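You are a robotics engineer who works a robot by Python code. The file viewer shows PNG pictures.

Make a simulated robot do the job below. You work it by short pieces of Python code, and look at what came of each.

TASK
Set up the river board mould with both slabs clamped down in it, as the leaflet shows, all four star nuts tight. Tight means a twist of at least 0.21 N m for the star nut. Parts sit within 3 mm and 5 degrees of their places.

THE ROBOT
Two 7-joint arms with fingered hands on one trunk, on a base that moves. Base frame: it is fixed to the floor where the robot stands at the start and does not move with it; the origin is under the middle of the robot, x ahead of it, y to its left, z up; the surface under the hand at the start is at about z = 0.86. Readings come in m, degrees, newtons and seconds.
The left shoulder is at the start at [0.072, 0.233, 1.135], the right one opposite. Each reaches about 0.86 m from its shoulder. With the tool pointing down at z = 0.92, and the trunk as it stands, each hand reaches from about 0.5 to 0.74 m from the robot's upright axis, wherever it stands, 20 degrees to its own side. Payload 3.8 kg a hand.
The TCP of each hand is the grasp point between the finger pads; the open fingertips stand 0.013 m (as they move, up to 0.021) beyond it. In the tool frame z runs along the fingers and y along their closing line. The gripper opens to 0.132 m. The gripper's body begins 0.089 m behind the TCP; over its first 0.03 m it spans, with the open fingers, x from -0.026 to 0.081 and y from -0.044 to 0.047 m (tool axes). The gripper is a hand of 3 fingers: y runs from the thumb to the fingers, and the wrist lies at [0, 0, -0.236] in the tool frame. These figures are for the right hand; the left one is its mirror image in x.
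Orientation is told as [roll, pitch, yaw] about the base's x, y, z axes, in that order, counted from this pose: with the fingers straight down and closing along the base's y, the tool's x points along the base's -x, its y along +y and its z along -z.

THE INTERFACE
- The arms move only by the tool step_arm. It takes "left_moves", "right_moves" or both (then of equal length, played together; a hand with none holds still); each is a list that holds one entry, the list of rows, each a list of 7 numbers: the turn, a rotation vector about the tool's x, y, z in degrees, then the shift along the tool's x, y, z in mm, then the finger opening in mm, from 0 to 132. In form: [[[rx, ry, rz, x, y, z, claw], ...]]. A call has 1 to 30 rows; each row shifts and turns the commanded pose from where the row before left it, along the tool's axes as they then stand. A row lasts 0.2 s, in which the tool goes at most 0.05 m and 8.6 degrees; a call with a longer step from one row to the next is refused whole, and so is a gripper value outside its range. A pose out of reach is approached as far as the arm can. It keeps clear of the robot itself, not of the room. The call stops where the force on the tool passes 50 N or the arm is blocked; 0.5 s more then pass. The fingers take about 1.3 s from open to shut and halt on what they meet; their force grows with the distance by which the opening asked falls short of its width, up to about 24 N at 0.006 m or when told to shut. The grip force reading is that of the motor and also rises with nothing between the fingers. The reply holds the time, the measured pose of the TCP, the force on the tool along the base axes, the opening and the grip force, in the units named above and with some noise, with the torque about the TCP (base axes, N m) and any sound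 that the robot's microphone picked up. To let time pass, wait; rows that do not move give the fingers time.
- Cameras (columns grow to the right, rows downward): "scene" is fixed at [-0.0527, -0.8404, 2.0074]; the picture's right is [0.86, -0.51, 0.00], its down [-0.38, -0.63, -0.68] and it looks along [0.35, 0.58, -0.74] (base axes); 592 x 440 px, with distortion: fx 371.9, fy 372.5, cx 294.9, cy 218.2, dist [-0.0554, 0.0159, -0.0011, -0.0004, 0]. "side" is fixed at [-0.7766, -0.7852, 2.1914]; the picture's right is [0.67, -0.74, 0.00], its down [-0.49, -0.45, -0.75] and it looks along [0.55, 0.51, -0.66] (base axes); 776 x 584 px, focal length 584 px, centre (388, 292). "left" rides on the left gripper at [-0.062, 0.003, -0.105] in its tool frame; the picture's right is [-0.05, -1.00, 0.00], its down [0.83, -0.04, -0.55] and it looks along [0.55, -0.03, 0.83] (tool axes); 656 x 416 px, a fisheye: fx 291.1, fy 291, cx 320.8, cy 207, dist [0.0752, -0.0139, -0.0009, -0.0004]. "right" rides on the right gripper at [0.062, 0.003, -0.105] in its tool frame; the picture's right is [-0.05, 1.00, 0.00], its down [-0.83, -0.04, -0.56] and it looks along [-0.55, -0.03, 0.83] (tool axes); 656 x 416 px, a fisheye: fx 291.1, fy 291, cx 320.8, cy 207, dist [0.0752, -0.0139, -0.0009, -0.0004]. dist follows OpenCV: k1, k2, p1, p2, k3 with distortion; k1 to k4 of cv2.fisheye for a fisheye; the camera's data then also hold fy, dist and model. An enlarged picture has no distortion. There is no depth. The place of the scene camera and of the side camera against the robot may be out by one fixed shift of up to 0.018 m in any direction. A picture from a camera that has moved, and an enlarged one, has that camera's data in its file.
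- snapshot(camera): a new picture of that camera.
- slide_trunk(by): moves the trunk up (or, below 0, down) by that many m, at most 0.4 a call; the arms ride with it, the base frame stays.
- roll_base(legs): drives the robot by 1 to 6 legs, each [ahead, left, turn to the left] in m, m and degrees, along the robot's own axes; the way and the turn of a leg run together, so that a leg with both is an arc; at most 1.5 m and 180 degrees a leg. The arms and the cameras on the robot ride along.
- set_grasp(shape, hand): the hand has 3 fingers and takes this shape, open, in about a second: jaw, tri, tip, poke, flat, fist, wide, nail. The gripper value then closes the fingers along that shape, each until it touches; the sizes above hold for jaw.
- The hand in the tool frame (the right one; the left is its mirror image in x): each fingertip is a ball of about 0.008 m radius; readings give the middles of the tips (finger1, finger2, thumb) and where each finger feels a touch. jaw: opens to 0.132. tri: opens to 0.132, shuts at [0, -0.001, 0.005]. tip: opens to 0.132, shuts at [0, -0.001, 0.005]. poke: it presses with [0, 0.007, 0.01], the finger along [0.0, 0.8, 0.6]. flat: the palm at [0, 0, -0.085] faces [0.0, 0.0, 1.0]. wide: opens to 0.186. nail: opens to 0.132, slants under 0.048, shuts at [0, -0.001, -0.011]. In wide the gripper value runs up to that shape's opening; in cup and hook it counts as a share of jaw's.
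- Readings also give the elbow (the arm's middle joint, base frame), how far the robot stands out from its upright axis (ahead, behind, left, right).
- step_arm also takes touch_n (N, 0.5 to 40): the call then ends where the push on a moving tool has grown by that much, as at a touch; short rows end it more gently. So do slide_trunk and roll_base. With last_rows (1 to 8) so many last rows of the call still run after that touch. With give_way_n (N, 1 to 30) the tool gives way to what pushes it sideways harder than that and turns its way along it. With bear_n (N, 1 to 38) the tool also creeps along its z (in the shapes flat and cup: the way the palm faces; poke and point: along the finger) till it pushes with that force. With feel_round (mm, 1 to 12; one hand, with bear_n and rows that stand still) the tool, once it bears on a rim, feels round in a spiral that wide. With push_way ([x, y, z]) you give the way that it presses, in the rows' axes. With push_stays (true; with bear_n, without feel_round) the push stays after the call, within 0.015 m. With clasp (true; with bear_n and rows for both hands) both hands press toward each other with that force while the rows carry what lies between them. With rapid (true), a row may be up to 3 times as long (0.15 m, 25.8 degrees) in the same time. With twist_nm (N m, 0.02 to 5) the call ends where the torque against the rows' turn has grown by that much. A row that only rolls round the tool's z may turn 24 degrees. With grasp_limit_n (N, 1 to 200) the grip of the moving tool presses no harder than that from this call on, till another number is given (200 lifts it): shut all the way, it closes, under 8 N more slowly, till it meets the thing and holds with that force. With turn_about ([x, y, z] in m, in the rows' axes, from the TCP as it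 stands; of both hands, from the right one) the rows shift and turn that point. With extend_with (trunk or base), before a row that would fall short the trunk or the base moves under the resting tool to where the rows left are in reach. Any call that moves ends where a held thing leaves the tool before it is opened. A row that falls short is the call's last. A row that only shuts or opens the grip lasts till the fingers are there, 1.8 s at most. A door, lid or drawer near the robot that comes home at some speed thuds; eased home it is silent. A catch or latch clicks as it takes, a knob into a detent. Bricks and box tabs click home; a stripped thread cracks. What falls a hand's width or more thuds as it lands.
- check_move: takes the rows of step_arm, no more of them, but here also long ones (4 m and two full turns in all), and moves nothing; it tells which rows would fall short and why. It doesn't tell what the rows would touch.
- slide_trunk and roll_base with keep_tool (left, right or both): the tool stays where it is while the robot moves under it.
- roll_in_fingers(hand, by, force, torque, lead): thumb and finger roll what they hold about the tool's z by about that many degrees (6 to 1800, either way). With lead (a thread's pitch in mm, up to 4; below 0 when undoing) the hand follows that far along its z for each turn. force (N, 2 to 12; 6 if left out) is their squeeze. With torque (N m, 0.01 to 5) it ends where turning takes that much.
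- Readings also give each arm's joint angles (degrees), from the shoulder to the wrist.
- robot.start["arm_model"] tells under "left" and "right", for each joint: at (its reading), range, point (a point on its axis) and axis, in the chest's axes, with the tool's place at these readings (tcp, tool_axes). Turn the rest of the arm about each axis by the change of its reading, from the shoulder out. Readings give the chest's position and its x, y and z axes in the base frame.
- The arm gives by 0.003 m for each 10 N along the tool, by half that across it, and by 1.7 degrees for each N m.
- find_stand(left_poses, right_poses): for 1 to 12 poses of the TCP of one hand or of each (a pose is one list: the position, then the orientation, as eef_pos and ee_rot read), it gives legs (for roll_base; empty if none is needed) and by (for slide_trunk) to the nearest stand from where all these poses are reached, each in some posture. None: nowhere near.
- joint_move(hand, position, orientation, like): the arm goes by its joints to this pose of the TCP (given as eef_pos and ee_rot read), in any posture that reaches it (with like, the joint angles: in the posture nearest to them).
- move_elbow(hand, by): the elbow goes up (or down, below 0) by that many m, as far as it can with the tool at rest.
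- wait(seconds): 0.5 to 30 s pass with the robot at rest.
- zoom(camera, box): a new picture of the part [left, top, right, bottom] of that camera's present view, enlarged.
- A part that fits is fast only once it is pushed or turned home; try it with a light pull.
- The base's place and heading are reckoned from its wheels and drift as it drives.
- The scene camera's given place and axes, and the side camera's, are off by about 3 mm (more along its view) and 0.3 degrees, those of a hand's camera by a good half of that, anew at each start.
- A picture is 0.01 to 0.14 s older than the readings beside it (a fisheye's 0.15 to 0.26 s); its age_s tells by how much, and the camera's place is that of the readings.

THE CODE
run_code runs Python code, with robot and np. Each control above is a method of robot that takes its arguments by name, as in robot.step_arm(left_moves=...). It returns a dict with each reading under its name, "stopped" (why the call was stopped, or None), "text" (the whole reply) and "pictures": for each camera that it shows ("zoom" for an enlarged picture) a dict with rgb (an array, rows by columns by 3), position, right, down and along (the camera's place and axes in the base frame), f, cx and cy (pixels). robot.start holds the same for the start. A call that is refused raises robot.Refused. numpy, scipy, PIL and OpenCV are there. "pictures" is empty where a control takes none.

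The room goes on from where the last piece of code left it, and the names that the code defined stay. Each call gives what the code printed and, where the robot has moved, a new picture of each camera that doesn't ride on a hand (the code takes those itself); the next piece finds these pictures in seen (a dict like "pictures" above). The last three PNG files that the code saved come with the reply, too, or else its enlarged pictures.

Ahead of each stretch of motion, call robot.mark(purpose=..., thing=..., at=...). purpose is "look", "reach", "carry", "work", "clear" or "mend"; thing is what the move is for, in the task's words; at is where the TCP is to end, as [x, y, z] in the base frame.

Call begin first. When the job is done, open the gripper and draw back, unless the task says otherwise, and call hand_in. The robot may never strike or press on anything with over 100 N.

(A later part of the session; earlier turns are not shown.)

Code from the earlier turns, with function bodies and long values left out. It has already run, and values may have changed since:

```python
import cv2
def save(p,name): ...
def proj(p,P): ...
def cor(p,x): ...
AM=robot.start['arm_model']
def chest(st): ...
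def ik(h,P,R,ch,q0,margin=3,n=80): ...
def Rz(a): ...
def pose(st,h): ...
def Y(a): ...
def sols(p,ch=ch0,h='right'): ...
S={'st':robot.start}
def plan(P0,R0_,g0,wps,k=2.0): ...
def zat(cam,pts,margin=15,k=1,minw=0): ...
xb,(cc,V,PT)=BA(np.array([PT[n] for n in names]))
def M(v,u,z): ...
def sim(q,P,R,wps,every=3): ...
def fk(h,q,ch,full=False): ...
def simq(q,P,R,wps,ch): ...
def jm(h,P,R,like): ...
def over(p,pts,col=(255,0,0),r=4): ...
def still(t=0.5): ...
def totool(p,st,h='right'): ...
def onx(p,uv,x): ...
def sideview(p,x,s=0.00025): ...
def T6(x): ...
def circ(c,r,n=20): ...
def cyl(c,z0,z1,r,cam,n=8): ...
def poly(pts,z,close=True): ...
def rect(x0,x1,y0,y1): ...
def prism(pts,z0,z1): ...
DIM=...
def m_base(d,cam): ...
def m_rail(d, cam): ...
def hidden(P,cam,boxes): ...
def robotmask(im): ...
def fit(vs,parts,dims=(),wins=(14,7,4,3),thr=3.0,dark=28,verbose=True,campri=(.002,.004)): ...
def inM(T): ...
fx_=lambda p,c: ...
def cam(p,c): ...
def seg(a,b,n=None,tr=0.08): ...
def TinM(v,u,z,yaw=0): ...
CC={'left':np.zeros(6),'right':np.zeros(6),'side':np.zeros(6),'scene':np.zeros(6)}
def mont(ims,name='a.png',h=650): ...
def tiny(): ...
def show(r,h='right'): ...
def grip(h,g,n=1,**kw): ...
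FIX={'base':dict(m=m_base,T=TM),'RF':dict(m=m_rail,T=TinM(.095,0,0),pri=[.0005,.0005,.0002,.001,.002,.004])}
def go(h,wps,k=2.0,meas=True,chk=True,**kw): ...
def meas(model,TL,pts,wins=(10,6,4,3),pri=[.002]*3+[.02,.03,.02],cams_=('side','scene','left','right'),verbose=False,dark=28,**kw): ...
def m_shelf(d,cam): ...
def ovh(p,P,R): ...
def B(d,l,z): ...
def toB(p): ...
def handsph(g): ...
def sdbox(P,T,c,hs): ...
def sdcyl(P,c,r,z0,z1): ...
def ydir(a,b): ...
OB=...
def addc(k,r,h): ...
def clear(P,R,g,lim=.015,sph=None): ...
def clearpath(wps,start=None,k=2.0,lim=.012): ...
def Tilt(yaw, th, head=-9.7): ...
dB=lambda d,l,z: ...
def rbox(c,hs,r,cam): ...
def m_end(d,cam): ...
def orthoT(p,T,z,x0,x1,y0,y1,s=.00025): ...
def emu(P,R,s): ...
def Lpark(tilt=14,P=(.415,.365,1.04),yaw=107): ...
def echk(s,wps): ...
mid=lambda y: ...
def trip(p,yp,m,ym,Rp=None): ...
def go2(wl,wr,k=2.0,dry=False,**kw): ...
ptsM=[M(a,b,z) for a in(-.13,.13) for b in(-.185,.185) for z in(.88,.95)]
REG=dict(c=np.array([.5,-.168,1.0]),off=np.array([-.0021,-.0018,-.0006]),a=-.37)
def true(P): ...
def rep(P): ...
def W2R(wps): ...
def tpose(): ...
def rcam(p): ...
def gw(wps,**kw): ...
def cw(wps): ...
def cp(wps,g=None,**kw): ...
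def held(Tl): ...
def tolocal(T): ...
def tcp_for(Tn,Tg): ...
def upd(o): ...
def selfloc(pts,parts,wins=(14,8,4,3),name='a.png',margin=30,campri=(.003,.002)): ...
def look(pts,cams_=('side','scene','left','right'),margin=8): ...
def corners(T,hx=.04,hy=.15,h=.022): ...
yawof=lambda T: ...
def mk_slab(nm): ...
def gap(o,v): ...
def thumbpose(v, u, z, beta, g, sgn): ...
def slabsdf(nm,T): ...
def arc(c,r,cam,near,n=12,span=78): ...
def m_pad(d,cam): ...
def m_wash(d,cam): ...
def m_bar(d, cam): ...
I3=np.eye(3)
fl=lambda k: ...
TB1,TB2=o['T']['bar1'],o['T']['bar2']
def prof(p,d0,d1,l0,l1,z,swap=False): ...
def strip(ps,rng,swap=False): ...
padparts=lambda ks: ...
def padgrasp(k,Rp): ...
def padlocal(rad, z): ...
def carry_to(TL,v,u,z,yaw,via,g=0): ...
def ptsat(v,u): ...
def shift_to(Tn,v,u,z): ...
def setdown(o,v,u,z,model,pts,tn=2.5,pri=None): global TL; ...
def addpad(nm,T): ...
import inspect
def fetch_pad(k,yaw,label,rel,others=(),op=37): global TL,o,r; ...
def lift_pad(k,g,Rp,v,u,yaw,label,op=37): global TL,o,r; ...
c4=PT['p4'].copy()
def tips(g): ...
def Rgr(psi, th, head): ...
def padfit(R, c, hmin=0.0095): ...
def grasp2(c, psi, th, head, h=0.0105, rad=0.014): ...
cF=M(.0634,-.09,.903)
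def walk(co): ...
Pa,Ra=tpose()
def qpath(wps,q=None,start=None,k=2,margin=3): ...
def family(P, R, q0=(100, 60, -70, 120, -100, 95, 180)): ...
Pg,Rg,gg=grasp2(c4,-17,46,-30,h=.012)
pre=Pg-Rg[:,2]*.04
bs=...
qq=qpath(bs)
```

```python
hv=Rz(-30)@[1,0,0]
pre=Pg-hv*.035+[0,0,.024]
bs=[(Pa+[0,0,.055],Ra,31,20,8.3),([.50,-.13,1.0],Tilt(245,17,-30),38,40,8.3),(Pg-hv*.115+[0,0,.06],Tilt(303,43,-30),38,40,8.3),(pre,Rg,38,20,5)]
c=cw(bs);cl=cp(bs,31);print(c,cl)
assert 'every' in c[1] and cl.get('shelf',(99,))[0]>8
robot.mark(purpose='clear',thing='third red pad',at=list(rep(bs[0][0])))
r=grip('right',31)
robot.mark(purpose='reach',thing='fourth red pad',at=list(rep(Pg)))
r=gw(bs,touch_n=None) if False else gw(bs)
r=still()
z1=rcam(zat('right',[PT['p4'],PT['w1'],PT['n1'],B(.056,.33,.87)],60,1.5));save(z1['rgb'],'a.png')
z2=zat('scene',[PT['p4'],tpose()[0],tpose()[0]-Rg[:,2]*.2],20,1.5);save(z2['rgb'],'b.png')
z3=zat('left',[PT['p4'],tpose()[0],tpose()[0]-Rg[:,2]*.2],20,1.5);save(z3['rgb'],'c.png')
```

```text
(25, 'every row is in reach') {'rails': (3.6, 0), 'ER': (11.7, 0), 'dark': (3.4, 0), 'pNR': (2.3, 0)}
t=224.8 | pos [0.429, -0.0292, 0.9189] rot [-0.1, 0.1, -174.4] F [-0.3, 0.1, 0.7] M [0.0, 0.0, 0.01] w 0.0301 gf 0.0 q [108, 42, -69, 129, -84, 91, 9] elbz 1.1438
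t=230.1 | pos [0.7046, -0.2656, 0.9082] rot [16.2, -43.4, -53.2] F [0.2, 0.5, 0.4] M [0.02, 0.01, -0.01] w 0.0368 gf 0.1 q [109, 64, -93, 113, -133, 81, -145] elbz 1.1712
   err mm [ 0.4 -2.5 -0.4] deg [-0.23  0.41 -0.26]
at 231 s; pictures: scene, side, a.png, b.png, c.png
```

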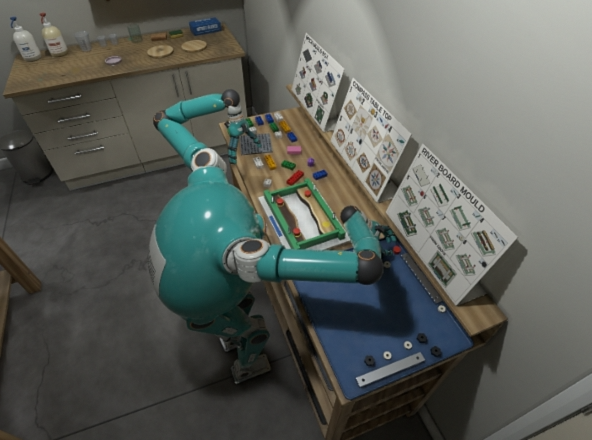

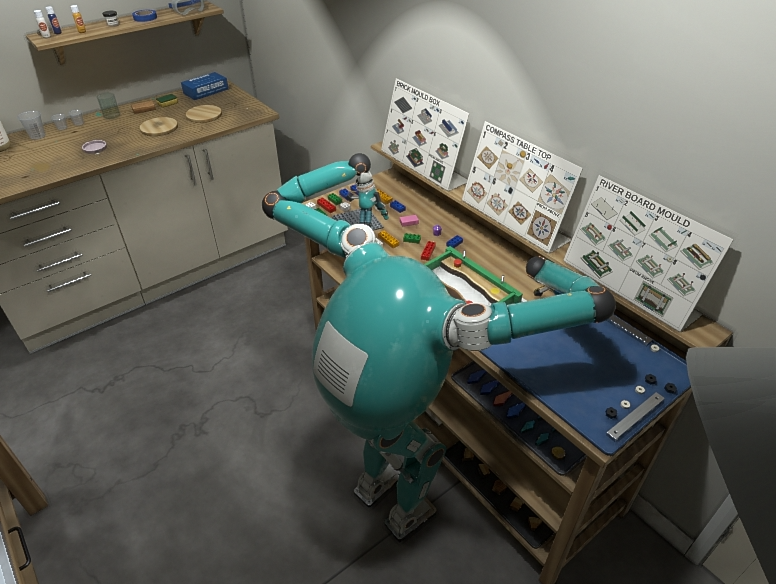

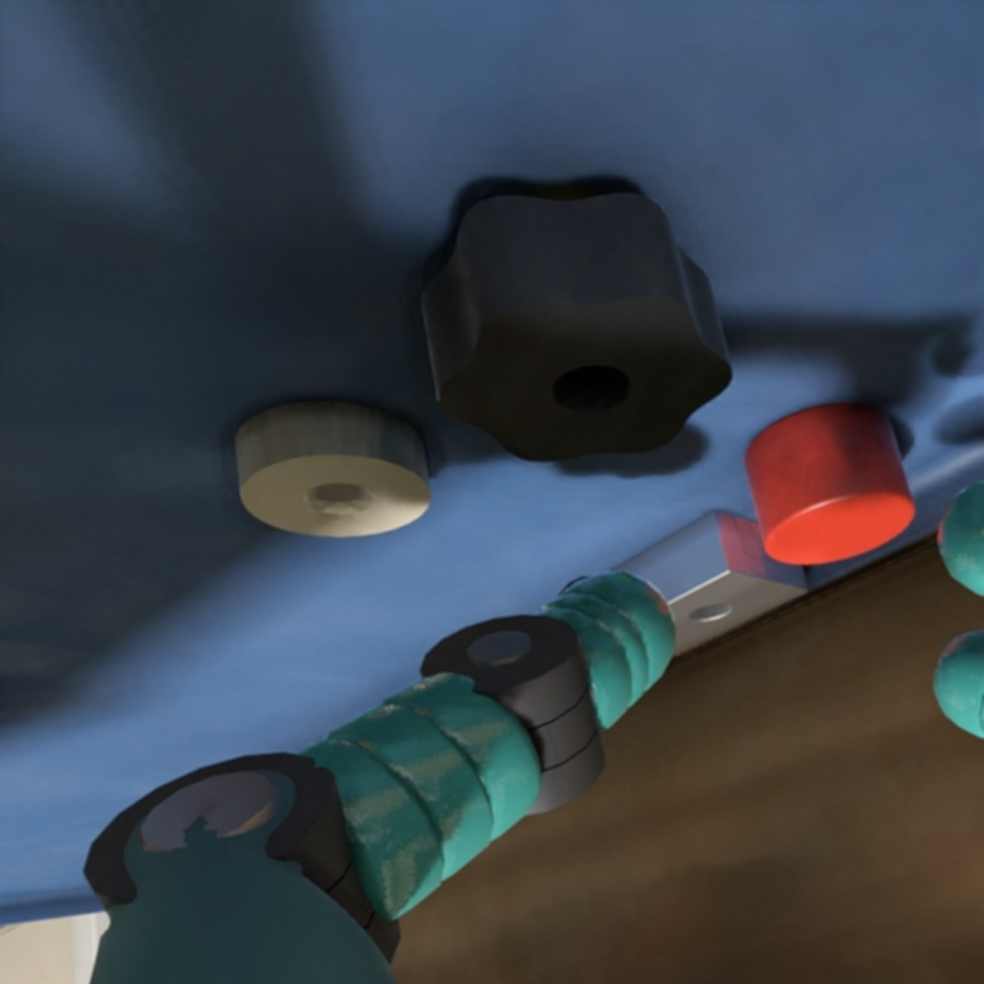

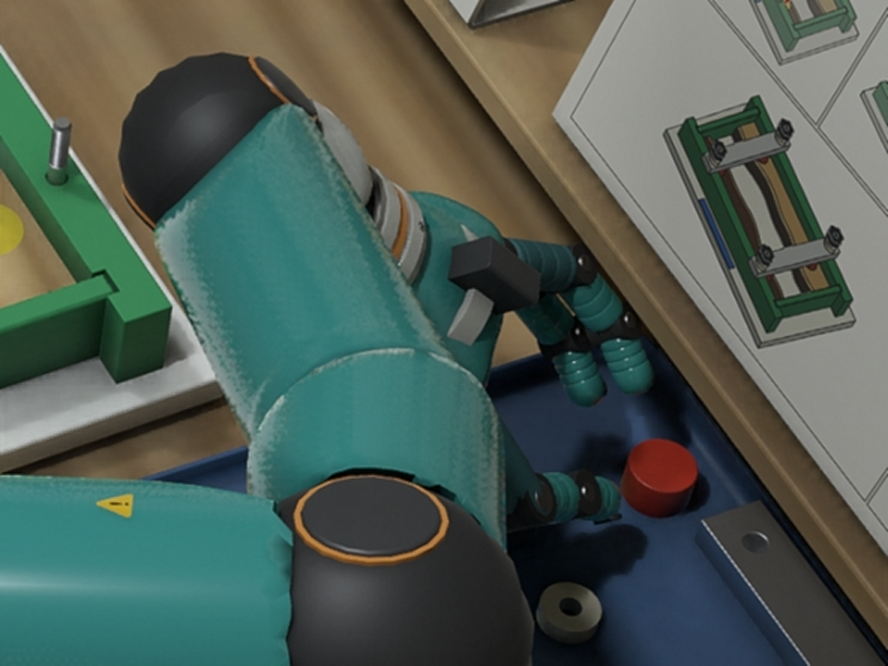

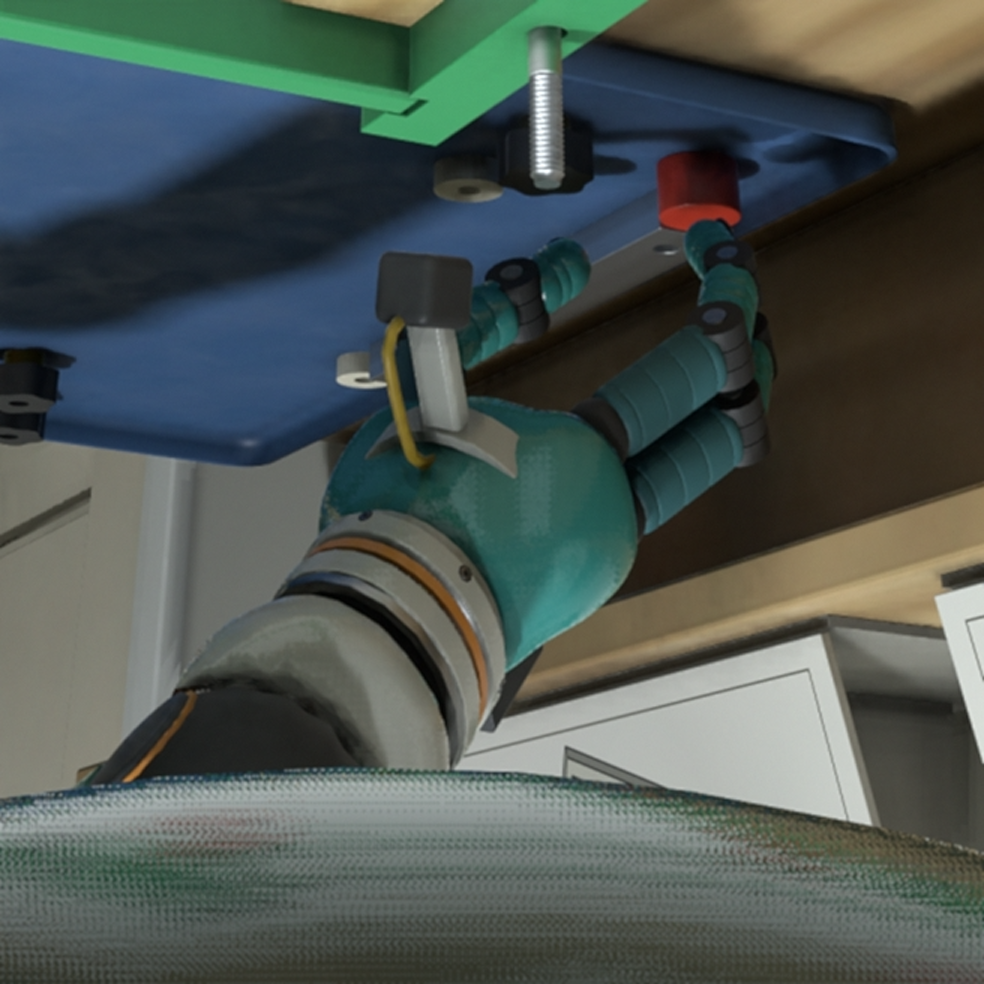

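```python
parts={'p4':dict(m=m_pad,T=(I3,PT['p4']),dark=8),'w1':dict(m=m_wash,T=(I3,np.r_[PT['w1'][:2],.864]),dark=8),'bar2':dict(m=m_bar,T=TB2,dark=8)}
o=selfloc([PT['p4'],PT['w1'],PT['n1'],B(.056,.33,.87)],parts,wins=(24,14,8,4),margin=60,campri=(.003,.002))
P,R=tpose();print(P,Pg-P)
W=np.array(S['st']['right_fingertips'])@R.T+P
zs=cor(cam(z2,'scene'),CC['scene']);zl_=cor(cam(z3,'left'),CC['left'])
mont([over(zs,np.vstack([W,[PT['p4']+[0,0,.018]]])),over(zl_,np.vstack([W,[PT['p4']+[0,0,.018]]]))],'b.png',h=700)
znut=z1
```

```text
v0 p4 n=40 in=29 med=0.98; v0 w1 n=61 in=55 med=0.32; v0 bar2 n=54 in=38 med=1.20;
 cam right [ 0.2 -1.2  1.2] [ 0.07  0.09 -0.12]
off [-1.6 -4.1 -0.3]
[ 0.701  -0.2707  0.9072] [ 0.0313 -0.014  -0.0239]
at 231 s; pictures: a.png, b.png
```

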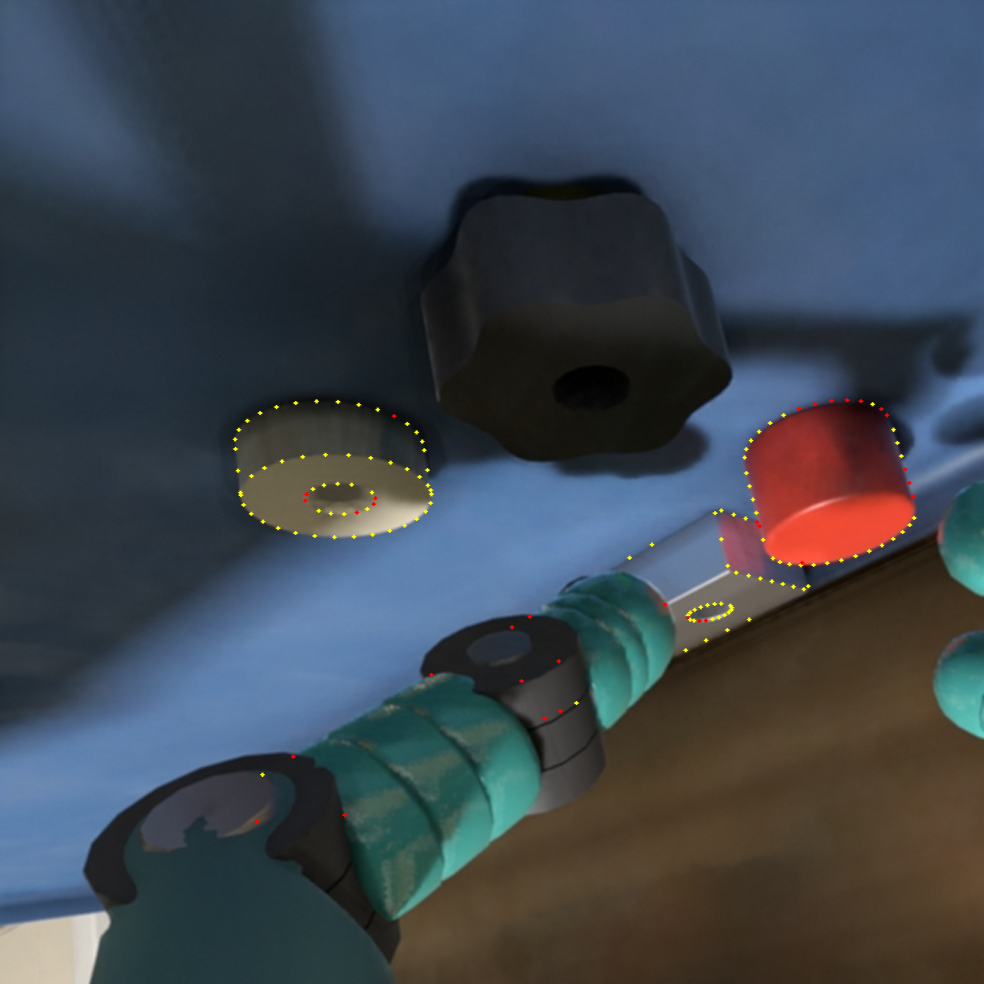

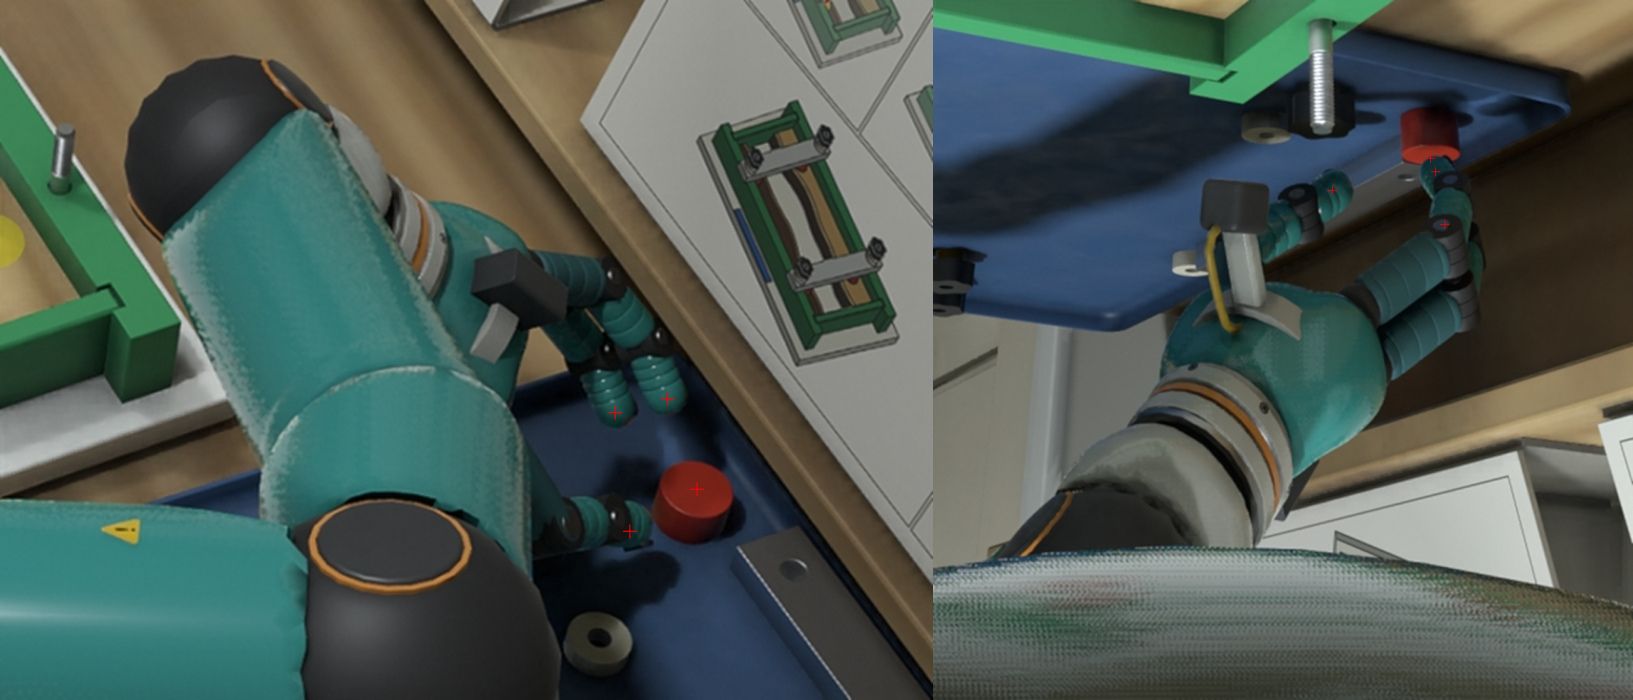

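```python
Pg=Pg+[0,0,.0008]
r=gw([(Pg-hv*.012+[0,0,.007],Rg,38,6),(Pg,Rg,38,4)],k=1,touch_n=3)
if not r['stopped']:
    r=grip('right',17,grasp_limit_n=10)
r=still()
print(S['st']['right_fingertips'],tpose()[0]-Pg)
P,R=tpose();TL=(R.T@I3,R.T@(PT['p4']-P))
vs=look([PT['p4']+[a,b,c_z] for a in(-.04,.04) for b in(-.04,.04) for c_z in(0,.04)],('scene','left','right'))
mont([v[1]['rgb'] for v in vs],h=500)
```

```text
t=233.1 | pos [0.7355, -0.2774, 0.8859] rot [17.2, -43.6, -53.4] F [0.3, -0.2, -0.6] M [0.03, -0.01, -0.01] w 0.0368 gf 0.0 q [106, 62, -94, 106, -136, 75, -147] elbz 1.1559
   err mm [0.9 1.7 1.5] deg [ 0.05 -0.29  0.23]
t=234.4 | pos [0.7353, -0.2773, 0.8859] rot [17.2, -43.6, -53.4] F [-0.3, -0.4, 0.4] M [0.02, 0.0, 0.03] w 0.0214 gf 10.0 q [106, 62, -94, 106, -136, 75, -147] elbz 1.1559
   > right_touch: [[0.0102, 0.0137, 0.0051], -, [0.0025, -0.0123, 0.0042]]
[[0.0117, 0.0204, 0.0051], [-0.0119, 0.0108, 0.0018], [0.0007, -0.0182, 0.0025]] [0.0007 0.0018 0.0015]
at 235 s; pictures: scene, side, a.png
```

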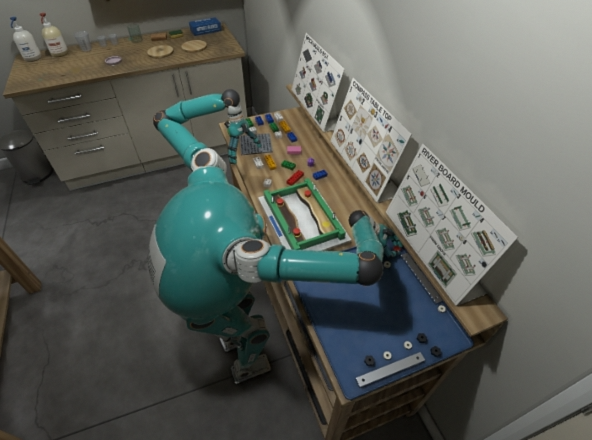

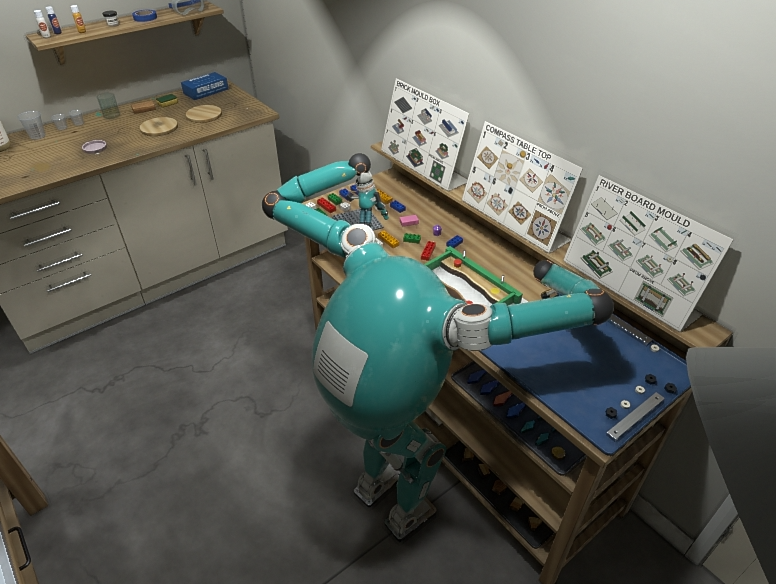

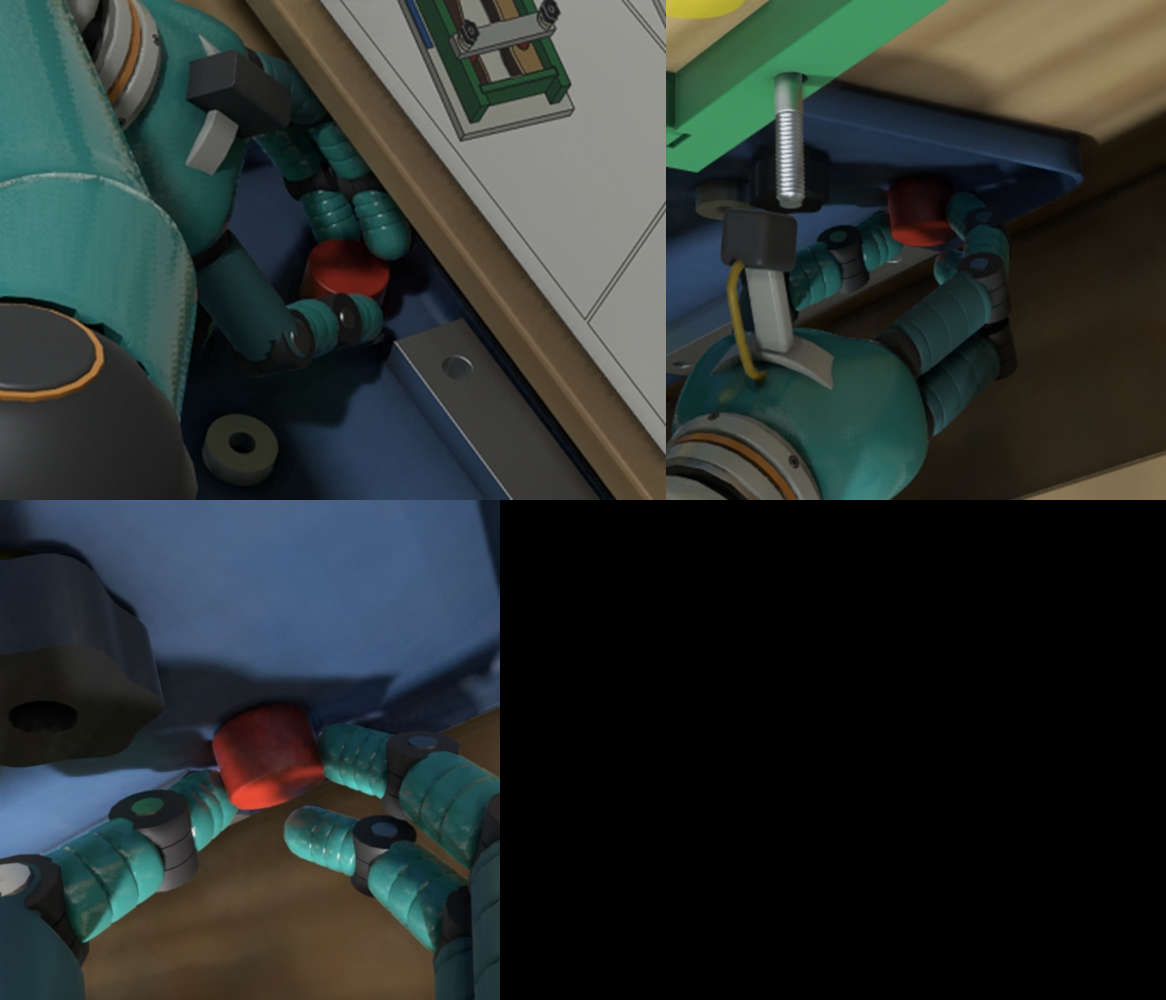

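```python
P,R=tpose();W=np.array(S['st']['right_fingertips'])@R.T+P;mid_=(W[0]+W[2])/2;print(mid_-PT['p4'])
TL=(R.T@I3,R.T@(np.r_[(mid_[:2]+PT['p4'][:2])/2,.864]-P));del OB['p4']
Rp_=Rz(22)@R;Pp=M(.0634,-.09,.903+.010)-Rp_@TL[1]
wp=[(P-hv*.008+[0,0,.010],R,17,8),(P-hv*.045+[0,0,.038],R,17,18),([.645,-.19,.985],Rz(9)@R,17,34),(Pp+[.012,-.03,.062],Rp_,17,34),(Pp+[0,0,.025],Rp_,17,18),(Pp,Rp_,17,10)]
c=cw(wp);cl=cp([(w[0],w[1],24)+w[3:] for w in wp],24);print(c,cl)
# clearance of the pad itself
sq=plan(P,R,17,wp);print(min((round(float(OB[k]((p+r_@TL[1]+[0,0,.009])[None])[0])-.0166,4),k,i) for i,(p,r_,_) in enumerate(sq) for k in('n1','studs','rails','ER')))
assert 'every' in c[1] and cl.get('shelf',(99,))[0]>3
robot.mark(purpose='carry',thing='fourth red pad',at=list(rep(Pp-[0,0,.01])))
r=gw(wp);r=still()
o=meas(m_pad,TL,ptsat(.063,-.09),wins=(20,10,6,4,3),pri=[.002]*3+[.08,.08,.0001],dark=15);mont(o['ov'][1:],h=500)
```

```text
[0.0011 0.0031 0.0149]
(19, 'every row is in reach') {'shelf': (6.9, 0), 'floor': (4.5, 0), 'bar2': (5.0, 0), 'studs': (9.0, 16)}
(0.0041, 'rails', 18)
t=239.1 | pos [0.5595, -0.0478, 0.9361] rot [17.1, -43.4, -31.7] F [-0.2, 0.2, -0.4] M [-0.02, 0.04, 0.0] w 0.0197 gf 9.9 q [118, 40, -89, 135, -129, 99, -128] elbz 1.1862
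   > right_touch: [[0.0099, 0.0138, 0.0038], -, [0.0016, -0.0122, 0.0038]]
   err mm [ 1.8 -0.3  1.2] deg [ 0.04  0.21 -0.37]
part in mould (array([ 65.06, -88.1 ,  34.91]), array([-1.68,  1.87, 29.47]))
at 240 s; pictures: scene, side, t.png, a.png
```

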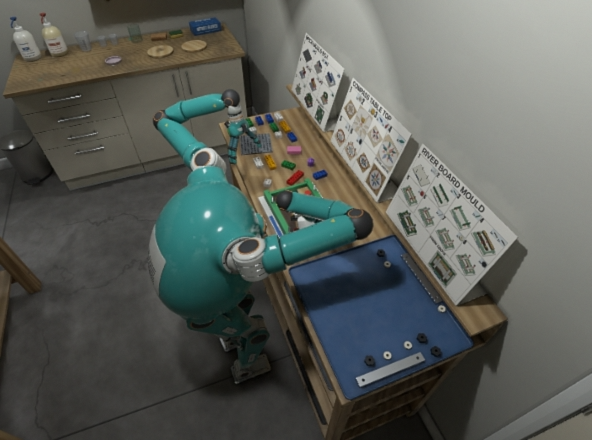

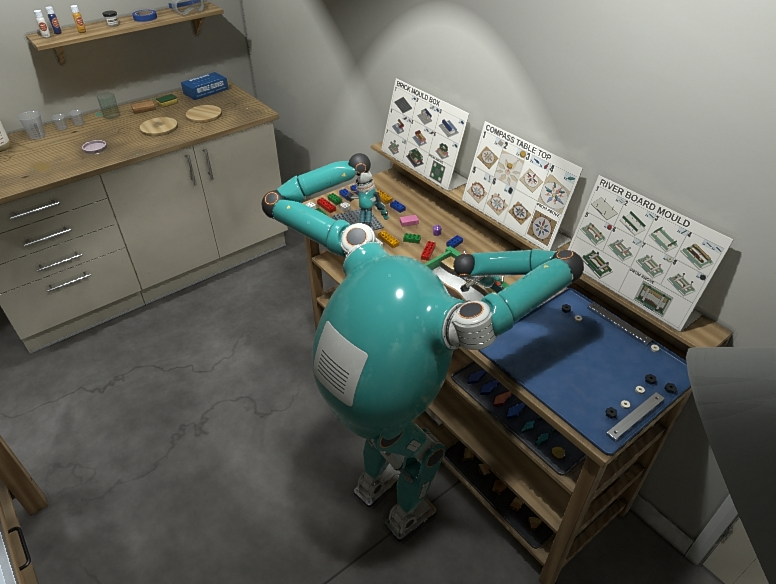

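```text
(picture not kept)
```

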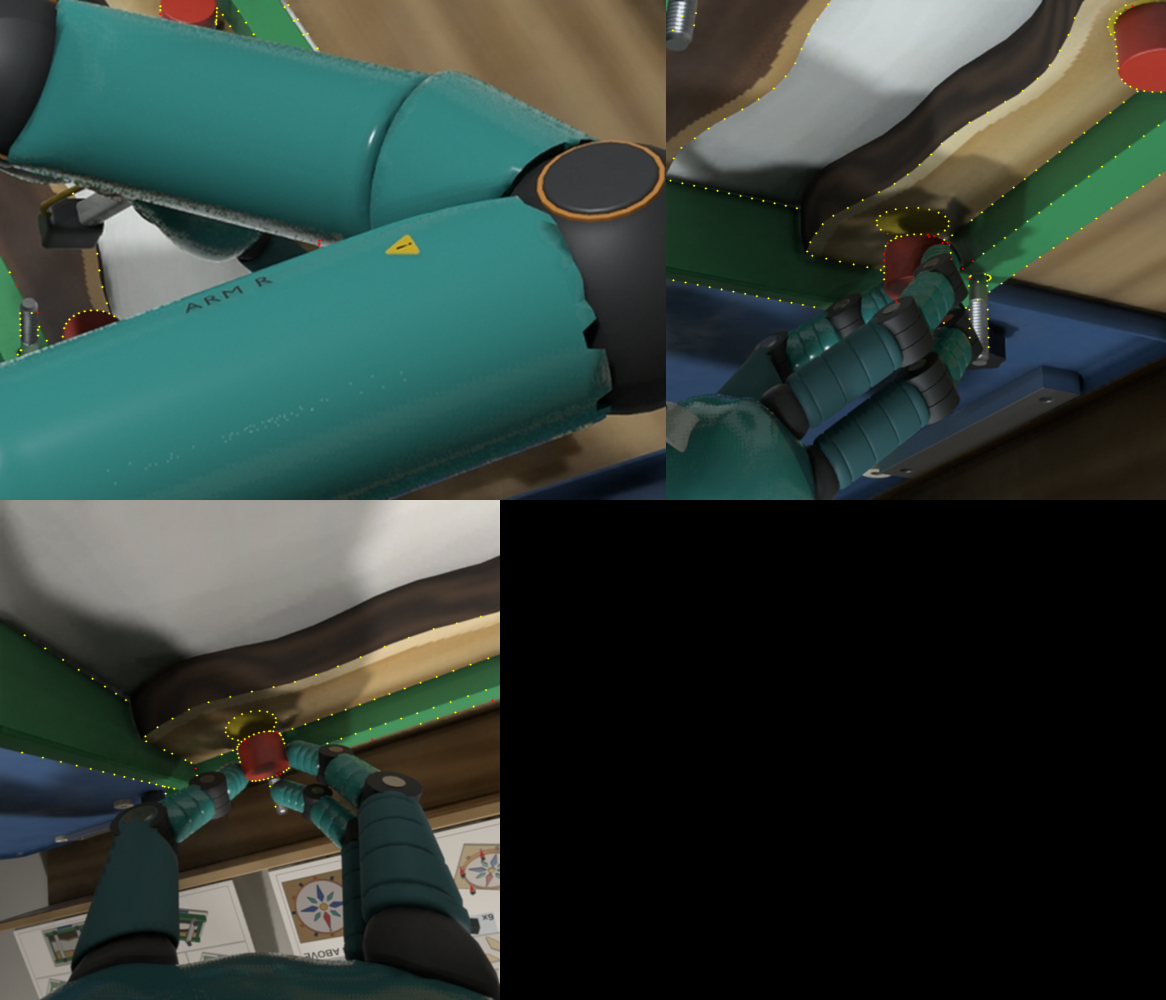

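```python
o=setdown(o,.0632,-.09,.023,m_pad,ptsat(.063,-.09),pri=[.002]*3+[.05,.05,.0001]);mont(o['ov'][2:],h=600)
print(S['st']['right_fingertips'])
```

```text
t=241.6 | pos [0.5565, -0.05, 0.9234] rot [17.2, -43.4, -31.7] F [-0.6, 1.2, 1.2] M [0.01, 0.01, -0.04] w 0.0196 gf 10.2 q [117, 39, -91, 135, -131, 99, -127] elbz 1.1781
   > right_touch: [[0.0098, 0.0146, 0.0056], -, [0.0024, -0.0118, 0.004]]
   > stopped in row 7 (right hand): the force on the tool changed by as much as was asked; the commanded pose now lies on the row's line, as far along as the tool got
part in mould (array([ 63.43, -89.5 ,  23.82]), array([-0.69,  1.82, 29.44]))
[[0.0117, 0.0204, 0.0051], [-0.0119, 0.0108, 0.0018], [0.0, -0.0179, 0.0044]]
at 242 s; pictures: scene, side, t.png, a.png
```

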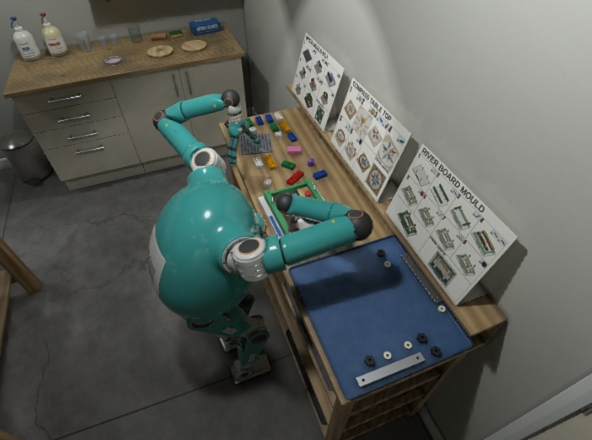

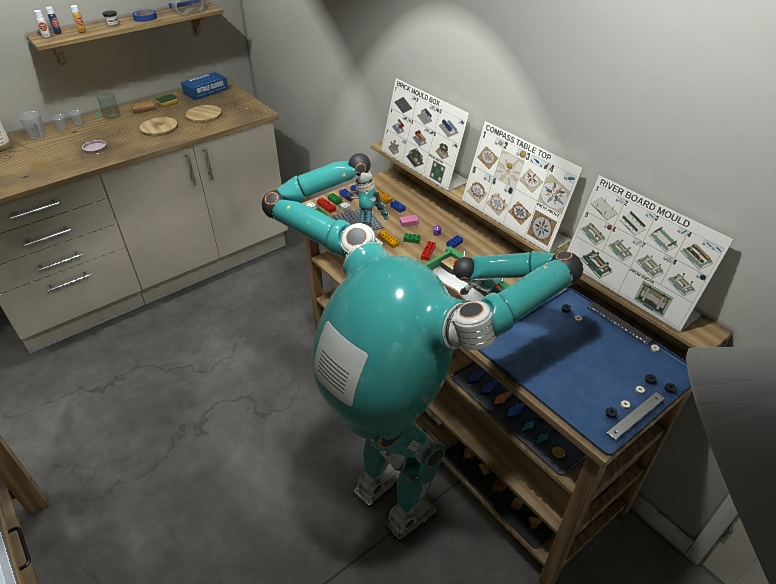

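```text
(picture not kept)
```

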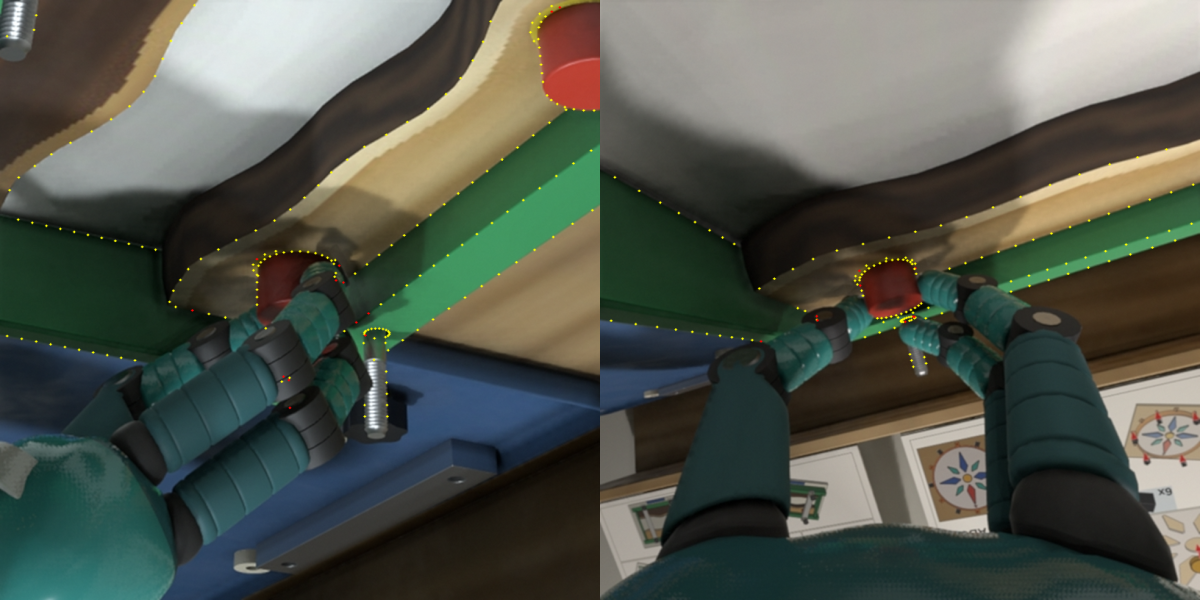

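```python
addpad('pFR',o['T']['X'])
def topview(p,c,z,half=.025,n=600):
    u=(np.arange(n)-(n-1)/2)/n*2*half;X_,Y_=np.meshgrid(-u,-u,indexing='ij')
    Pw=np.stack([X_+c[0],Y_+c[1],np.full_like(X_,z)],-1).reshape(-1,3)
    uv=proj(p,Pw).reshape(n,n,2).astype(np.float32);return cv2.remap(p['rgb'],uv[...,0],uv[...,1],cv2.INTER_CUBIC)
def gam(im,g=.5): return (255*(im/255.)**g).astype(np.uint8)
of=fit([('right',znut)],parts,wins=(24,14,8,4),campri=(.003,.002),thr=2);zn=of['ps'][0]
a_=topview(zn,PT['n1'],.8826)
zsn=cor(cam(zat('scene',[PT['n3']],12,1.5),'scene'),CC['scene'])
b_=topview(zsn,PT['n3'],.8826)
mont([gam(a_),gam(b_),gam(zn['rgb'][150:500,400:750],.4)],h=600)
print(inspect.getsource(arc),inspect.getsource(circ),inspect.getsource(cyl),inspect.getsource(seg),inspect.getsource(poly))
```

```text
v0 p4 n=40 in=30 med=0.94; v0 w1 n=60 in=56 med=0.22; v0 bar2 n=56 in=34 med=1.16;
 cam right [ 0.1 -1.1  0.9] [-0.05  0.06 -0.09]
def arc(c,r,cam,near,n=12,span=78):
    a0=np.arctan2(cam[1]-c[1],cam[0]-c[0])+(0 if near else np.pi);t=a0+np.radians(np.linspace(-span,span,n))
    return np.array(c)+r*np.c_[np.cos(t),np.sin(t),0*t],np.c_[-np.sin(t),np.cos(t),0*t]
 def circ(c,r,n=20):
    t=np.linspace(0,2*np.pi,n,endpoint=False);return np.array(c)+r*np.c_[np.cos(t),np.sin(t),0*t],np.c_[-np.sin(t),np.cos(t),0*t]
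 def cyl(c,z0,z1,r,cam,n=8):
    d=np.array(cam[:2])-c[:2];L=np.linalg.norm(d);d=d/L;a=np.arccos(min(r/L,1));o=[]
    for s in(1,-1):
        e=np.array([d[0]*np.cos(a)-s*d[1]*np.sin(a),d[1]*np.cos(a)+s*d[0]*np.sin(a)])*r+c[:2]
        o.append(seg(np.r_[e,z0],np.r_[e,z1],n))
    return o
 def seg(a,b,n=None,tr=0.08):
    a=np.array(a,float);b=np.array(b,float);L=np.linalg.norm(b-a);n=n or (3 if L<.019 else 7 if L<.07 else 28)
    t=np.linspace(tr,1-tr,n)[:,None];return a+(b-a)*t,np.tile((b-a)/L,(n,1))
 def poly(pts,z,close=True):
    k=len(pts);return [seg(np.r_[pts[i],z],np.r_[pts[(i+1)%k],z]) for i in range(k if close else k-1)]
at 242 s; pictures: a.png
```

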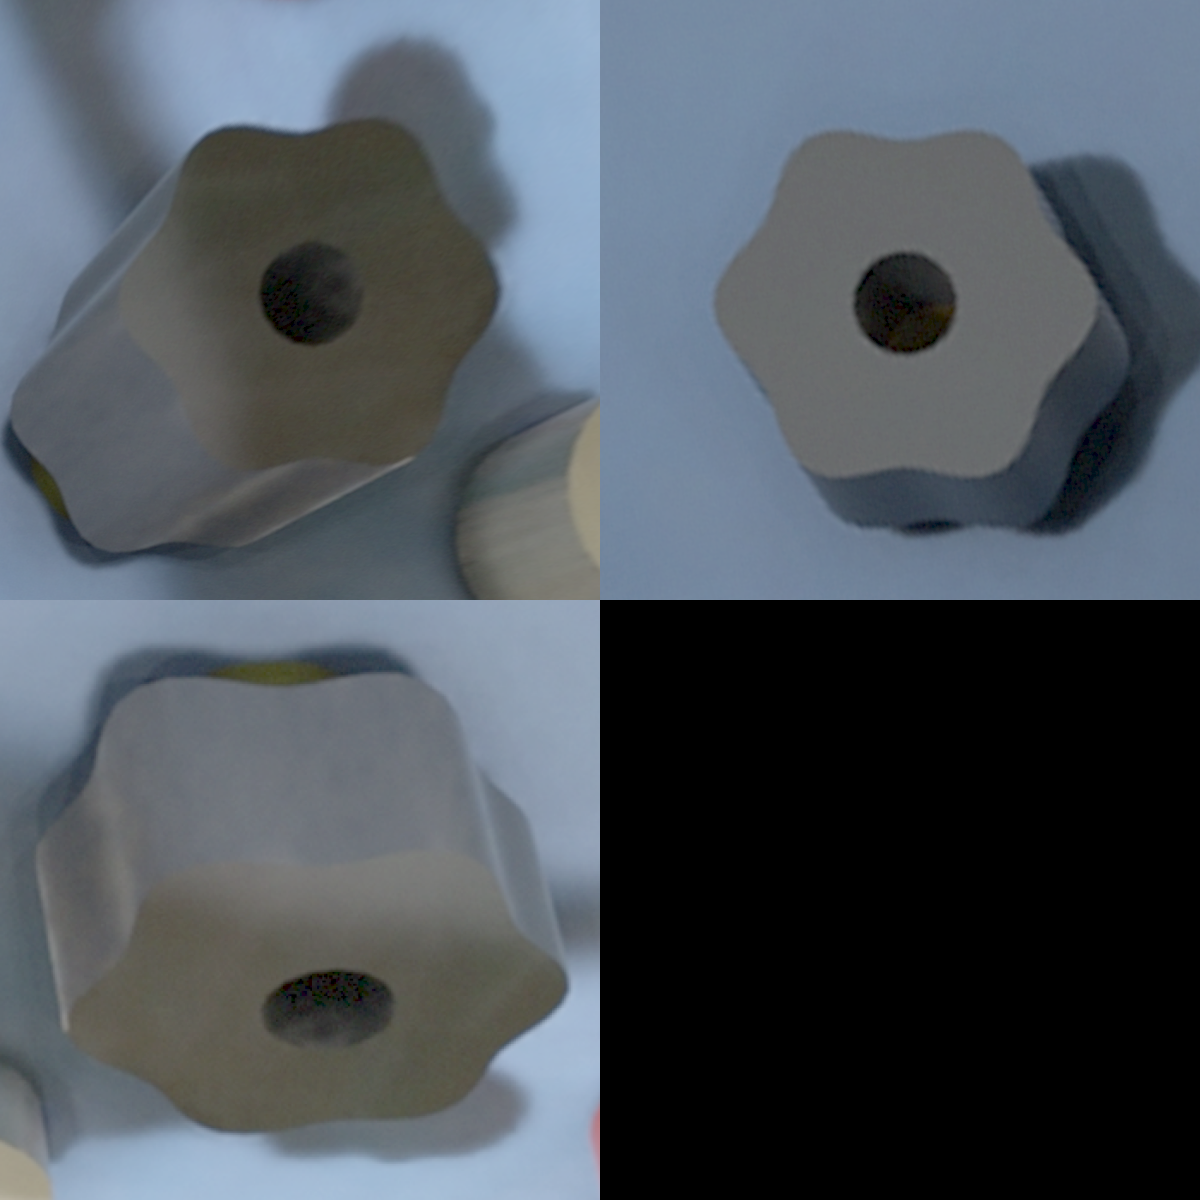

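```python
DIM.update(n0=.01485,na=.00115,nh=.0186,nb=.004,nr=.009,ni=.0042)
def star(d,z,t):
    rr=d['n0']+d['na']*np.cos(6*t);dr=-6*d['na']*np.sin(6*t)
    p=np.c_[rr*np.cos(t),rr*np.sin(t),0*t+z];tg=np.c_[dr*np.cos(t)-rr*np.sin(t),dr*np.sin(t)+rr*np.cos(t),0*t]
    return p,tg/np.linalg.norm(tg,axis=1)[:,None]
def m_nut(d,cam):
    a0=np.round(np.arctan2(cam[1],cam[0])/np.radians(5))*np.radians(5)
    f=[star(d,d['nh'],np.linspace(0,2*np.pi,48,endpoint=False)),circ((0,0,d['nh']),d['ni'],12),star(d,d['nb'],a0+np.radians(np.linspace(-60,60,19)))]
    return f,[((0,0,(d['nh']+d['nb'])/2),(.009,.009,(d['nh']-d['nb'])/2))]
zsc=cor(cam(zat('scene',[PT['n1']],12,1.5),'scene'),CC['scene']);zsd=cor(cam(zat('side',[PT['n1']],12,1.5),'side'),CC['side'])
pn={'n1':dict(m=m_nut,T=(Rz(33),np.r_[PT['n1'][:2],.864]),pri=[.002,.002,.0001,.0001,.0001,.1],dark=2),'w1':parts['w1']}
of=fit([('right',zn),('scene',zsc),('side',zsd)],pn,dims={'n0':.001,'na':.0005,'nh':.001,'nb':.003,'ni':.0005},wins=(14,8,4,3),campri=(.001,.001),thr=1)
print(of['T']['n1'][1],yawof(of['T']['n1']) if False else np.degrees(np.arctan2(of['T']['n1'][0][1,0],of['T']['n1'][0][0,0])))
mont([gam(of['ov'][0][120:560,200:780],.6),of['ov'][1],of['ov'][2]],h=500)
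```

```text
v0 n1 n=72 in=65 med=0.27; v0 w1 n=63 in=58 med=0.21; v1 n1 n=73 in=67 med=0.25; v1 w1 n=26 in=26 med=0.18; v2 n1 n=73 in=64 med=0.42; v2 w1 n=64 in=63 med=0.29;
 cam right [-0.2  0.4  0.2] [-0.02 -0.01  0.02]
 cam scene [ 0.   0.1 -0.1] [ 0.01  0.   -0.  ]
 cam side [-0.1  0.   0. ] [ 0.01 -0.01 -0.01]
 part n1 sd mm [0.06 0.04 0.1 ] deg [0.01 0.01 0.19]
{'n0': 14.78, 'na': 1.14, 'nh': 18.98, 'nb': 4.59, 'ni': 4.26}
[ 0.6687 -0.2629  0.864 ] 32.631145518574584
at 242 s; pictures: a.png
```

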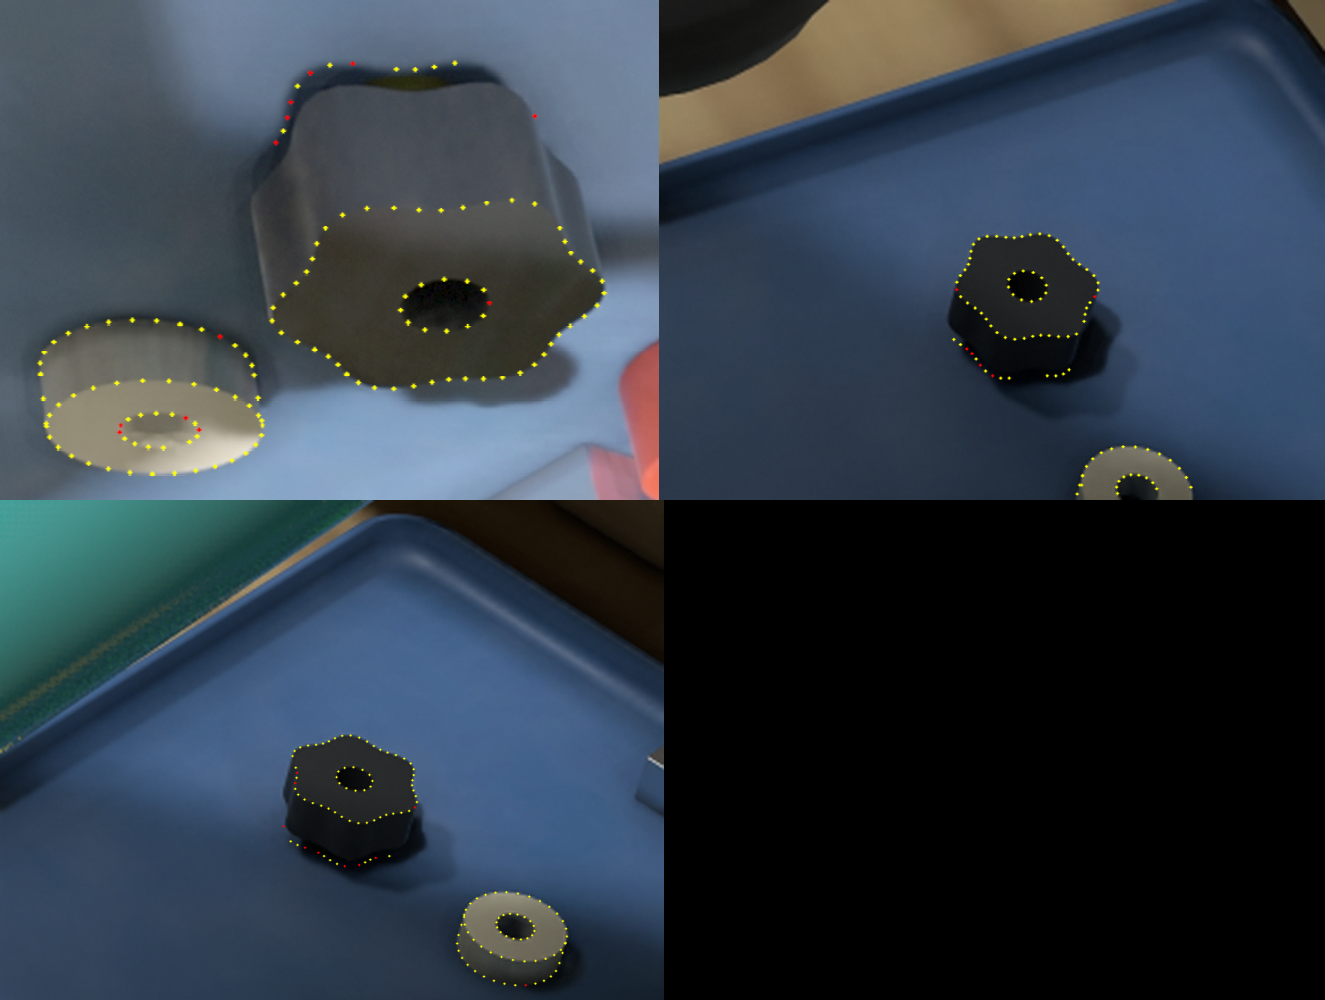

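```python
DIM.update(n0=.0148,na=.00114,nh=.019,nb=.007,ni=.00425)
TN={'n1':of['T']['n1']}
Pa,Ra=tpose()
Pg,Rg,gg=grasp2(np.r_[TN['n1'][1][:2],.864],-17,46,-27.4,h=.0125,rad=.0137);hv=Rz(-27.4)@[1,0,0]
pre=Pg-hv*.012+[0,0,.022]
wp=[(Pa+[-.012,0,.028],Ra,31,14),(Pa+[-.012,-.015,.065],Ra,33,26),([.625,-.20,.975],Rz(6)@Rg,36,36),(pre+[-.008,.008,.025],Rg,36,26),(pre,Rg,36,14)]
c=cw(wp+[(Pg,Rg,36),(Pg+dB(-.09,0,0),Rg,36)]);cl=cp(wp+[(Pg,Rg,36)],31);print(gg,c,cl)
assert 'every' in c[1]
robot.mark(purpose='clear',thing='fourth red pad',at=list(rep(wp[1][0])))
r=grip('right',31)
robot.mark(purpose='reach',thing='star nut under the shelf',at=list(rep(Pg)))
r=gw(wp);r=still()
o=selfloc([PT['n1'],PT['w1']],{'n1':dict(m=m_nut,T=TN['n1'],dark=2),'w1':parts['w1'],'bar2':parts['bar2']},wins=(24,14,8,4),margin=60,campri=(.003,.001))
print(tpose()[0]-pre)
vs=look(ptsM,('side','scene','left'))
fp={k:dict(FIX[k],pri=[.002,.002,.0002,.0001,.0001,.0001]) for k in('pFL','pNL','pNR','pFR')}
o2=fit(vs,{**FIX,**fp},wins=(8,4,3),verbose=False)
for k in fp: print(k,inM(o2['T'][k])[0]);FIX[k]['T']=o2['T'][k]
```

```text
25.20803279945003 (18, 'every row is in reach') {'rails': (6.5, 0), 'studs': (11.2, 0), 'ER': (7.2, 0), 'light': (4.9, 0), 'pFR': (1.0, 0), 'n1': (1.2, 14), 'floor': (1.5, 15), 'w1': (8.3, 15)}
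t=243.4 | pos [0.5565, -0.0501, 0.9233] rot [17.1, -43.4, -31.6] F [-0.8, 1.0, 0.2] M [0.0, 0.02, 0.02] w 0.0304 gf 0.1 q [117, 39, -91, 135, -131, 99, -127] elbz 1.1781
t=246.7 | pos [0.6603, -0.2566, 0.9076] rot [16.8, -43.6, -50.7] F [-0.3, -0.4, -0.3] M [0.01, -0.02, 0.0] w 0.0349 gf 0.0 q [108, 67, -94, 124, -136, 84, -140] elbz 1.1754
   err mm [-0.3 -1.   1.1] deg [-0.13 -0.06  0.05]
 v0 n1 n=78 in=75 med=0.36; v0 w1 n=60 in=59 med=0.15; v0 bar2 n=61 in=40 med=0.79;
 cam right [ 1.1 -1.3  0.7] [ 0.08  0.02 -0.12]
off [-1.1 -4.  -0.2]
[ 0.0004 -0.0022  0.0018]
pFL [64.31 89.85 23.53]
pNL [-62.85  89.63  23.48]
pNR [-63.49 -89.47  23.  ]
pFR [ 64.2  -89.32  23.51]
at 247 s; pictures: scene, side, a.png
```

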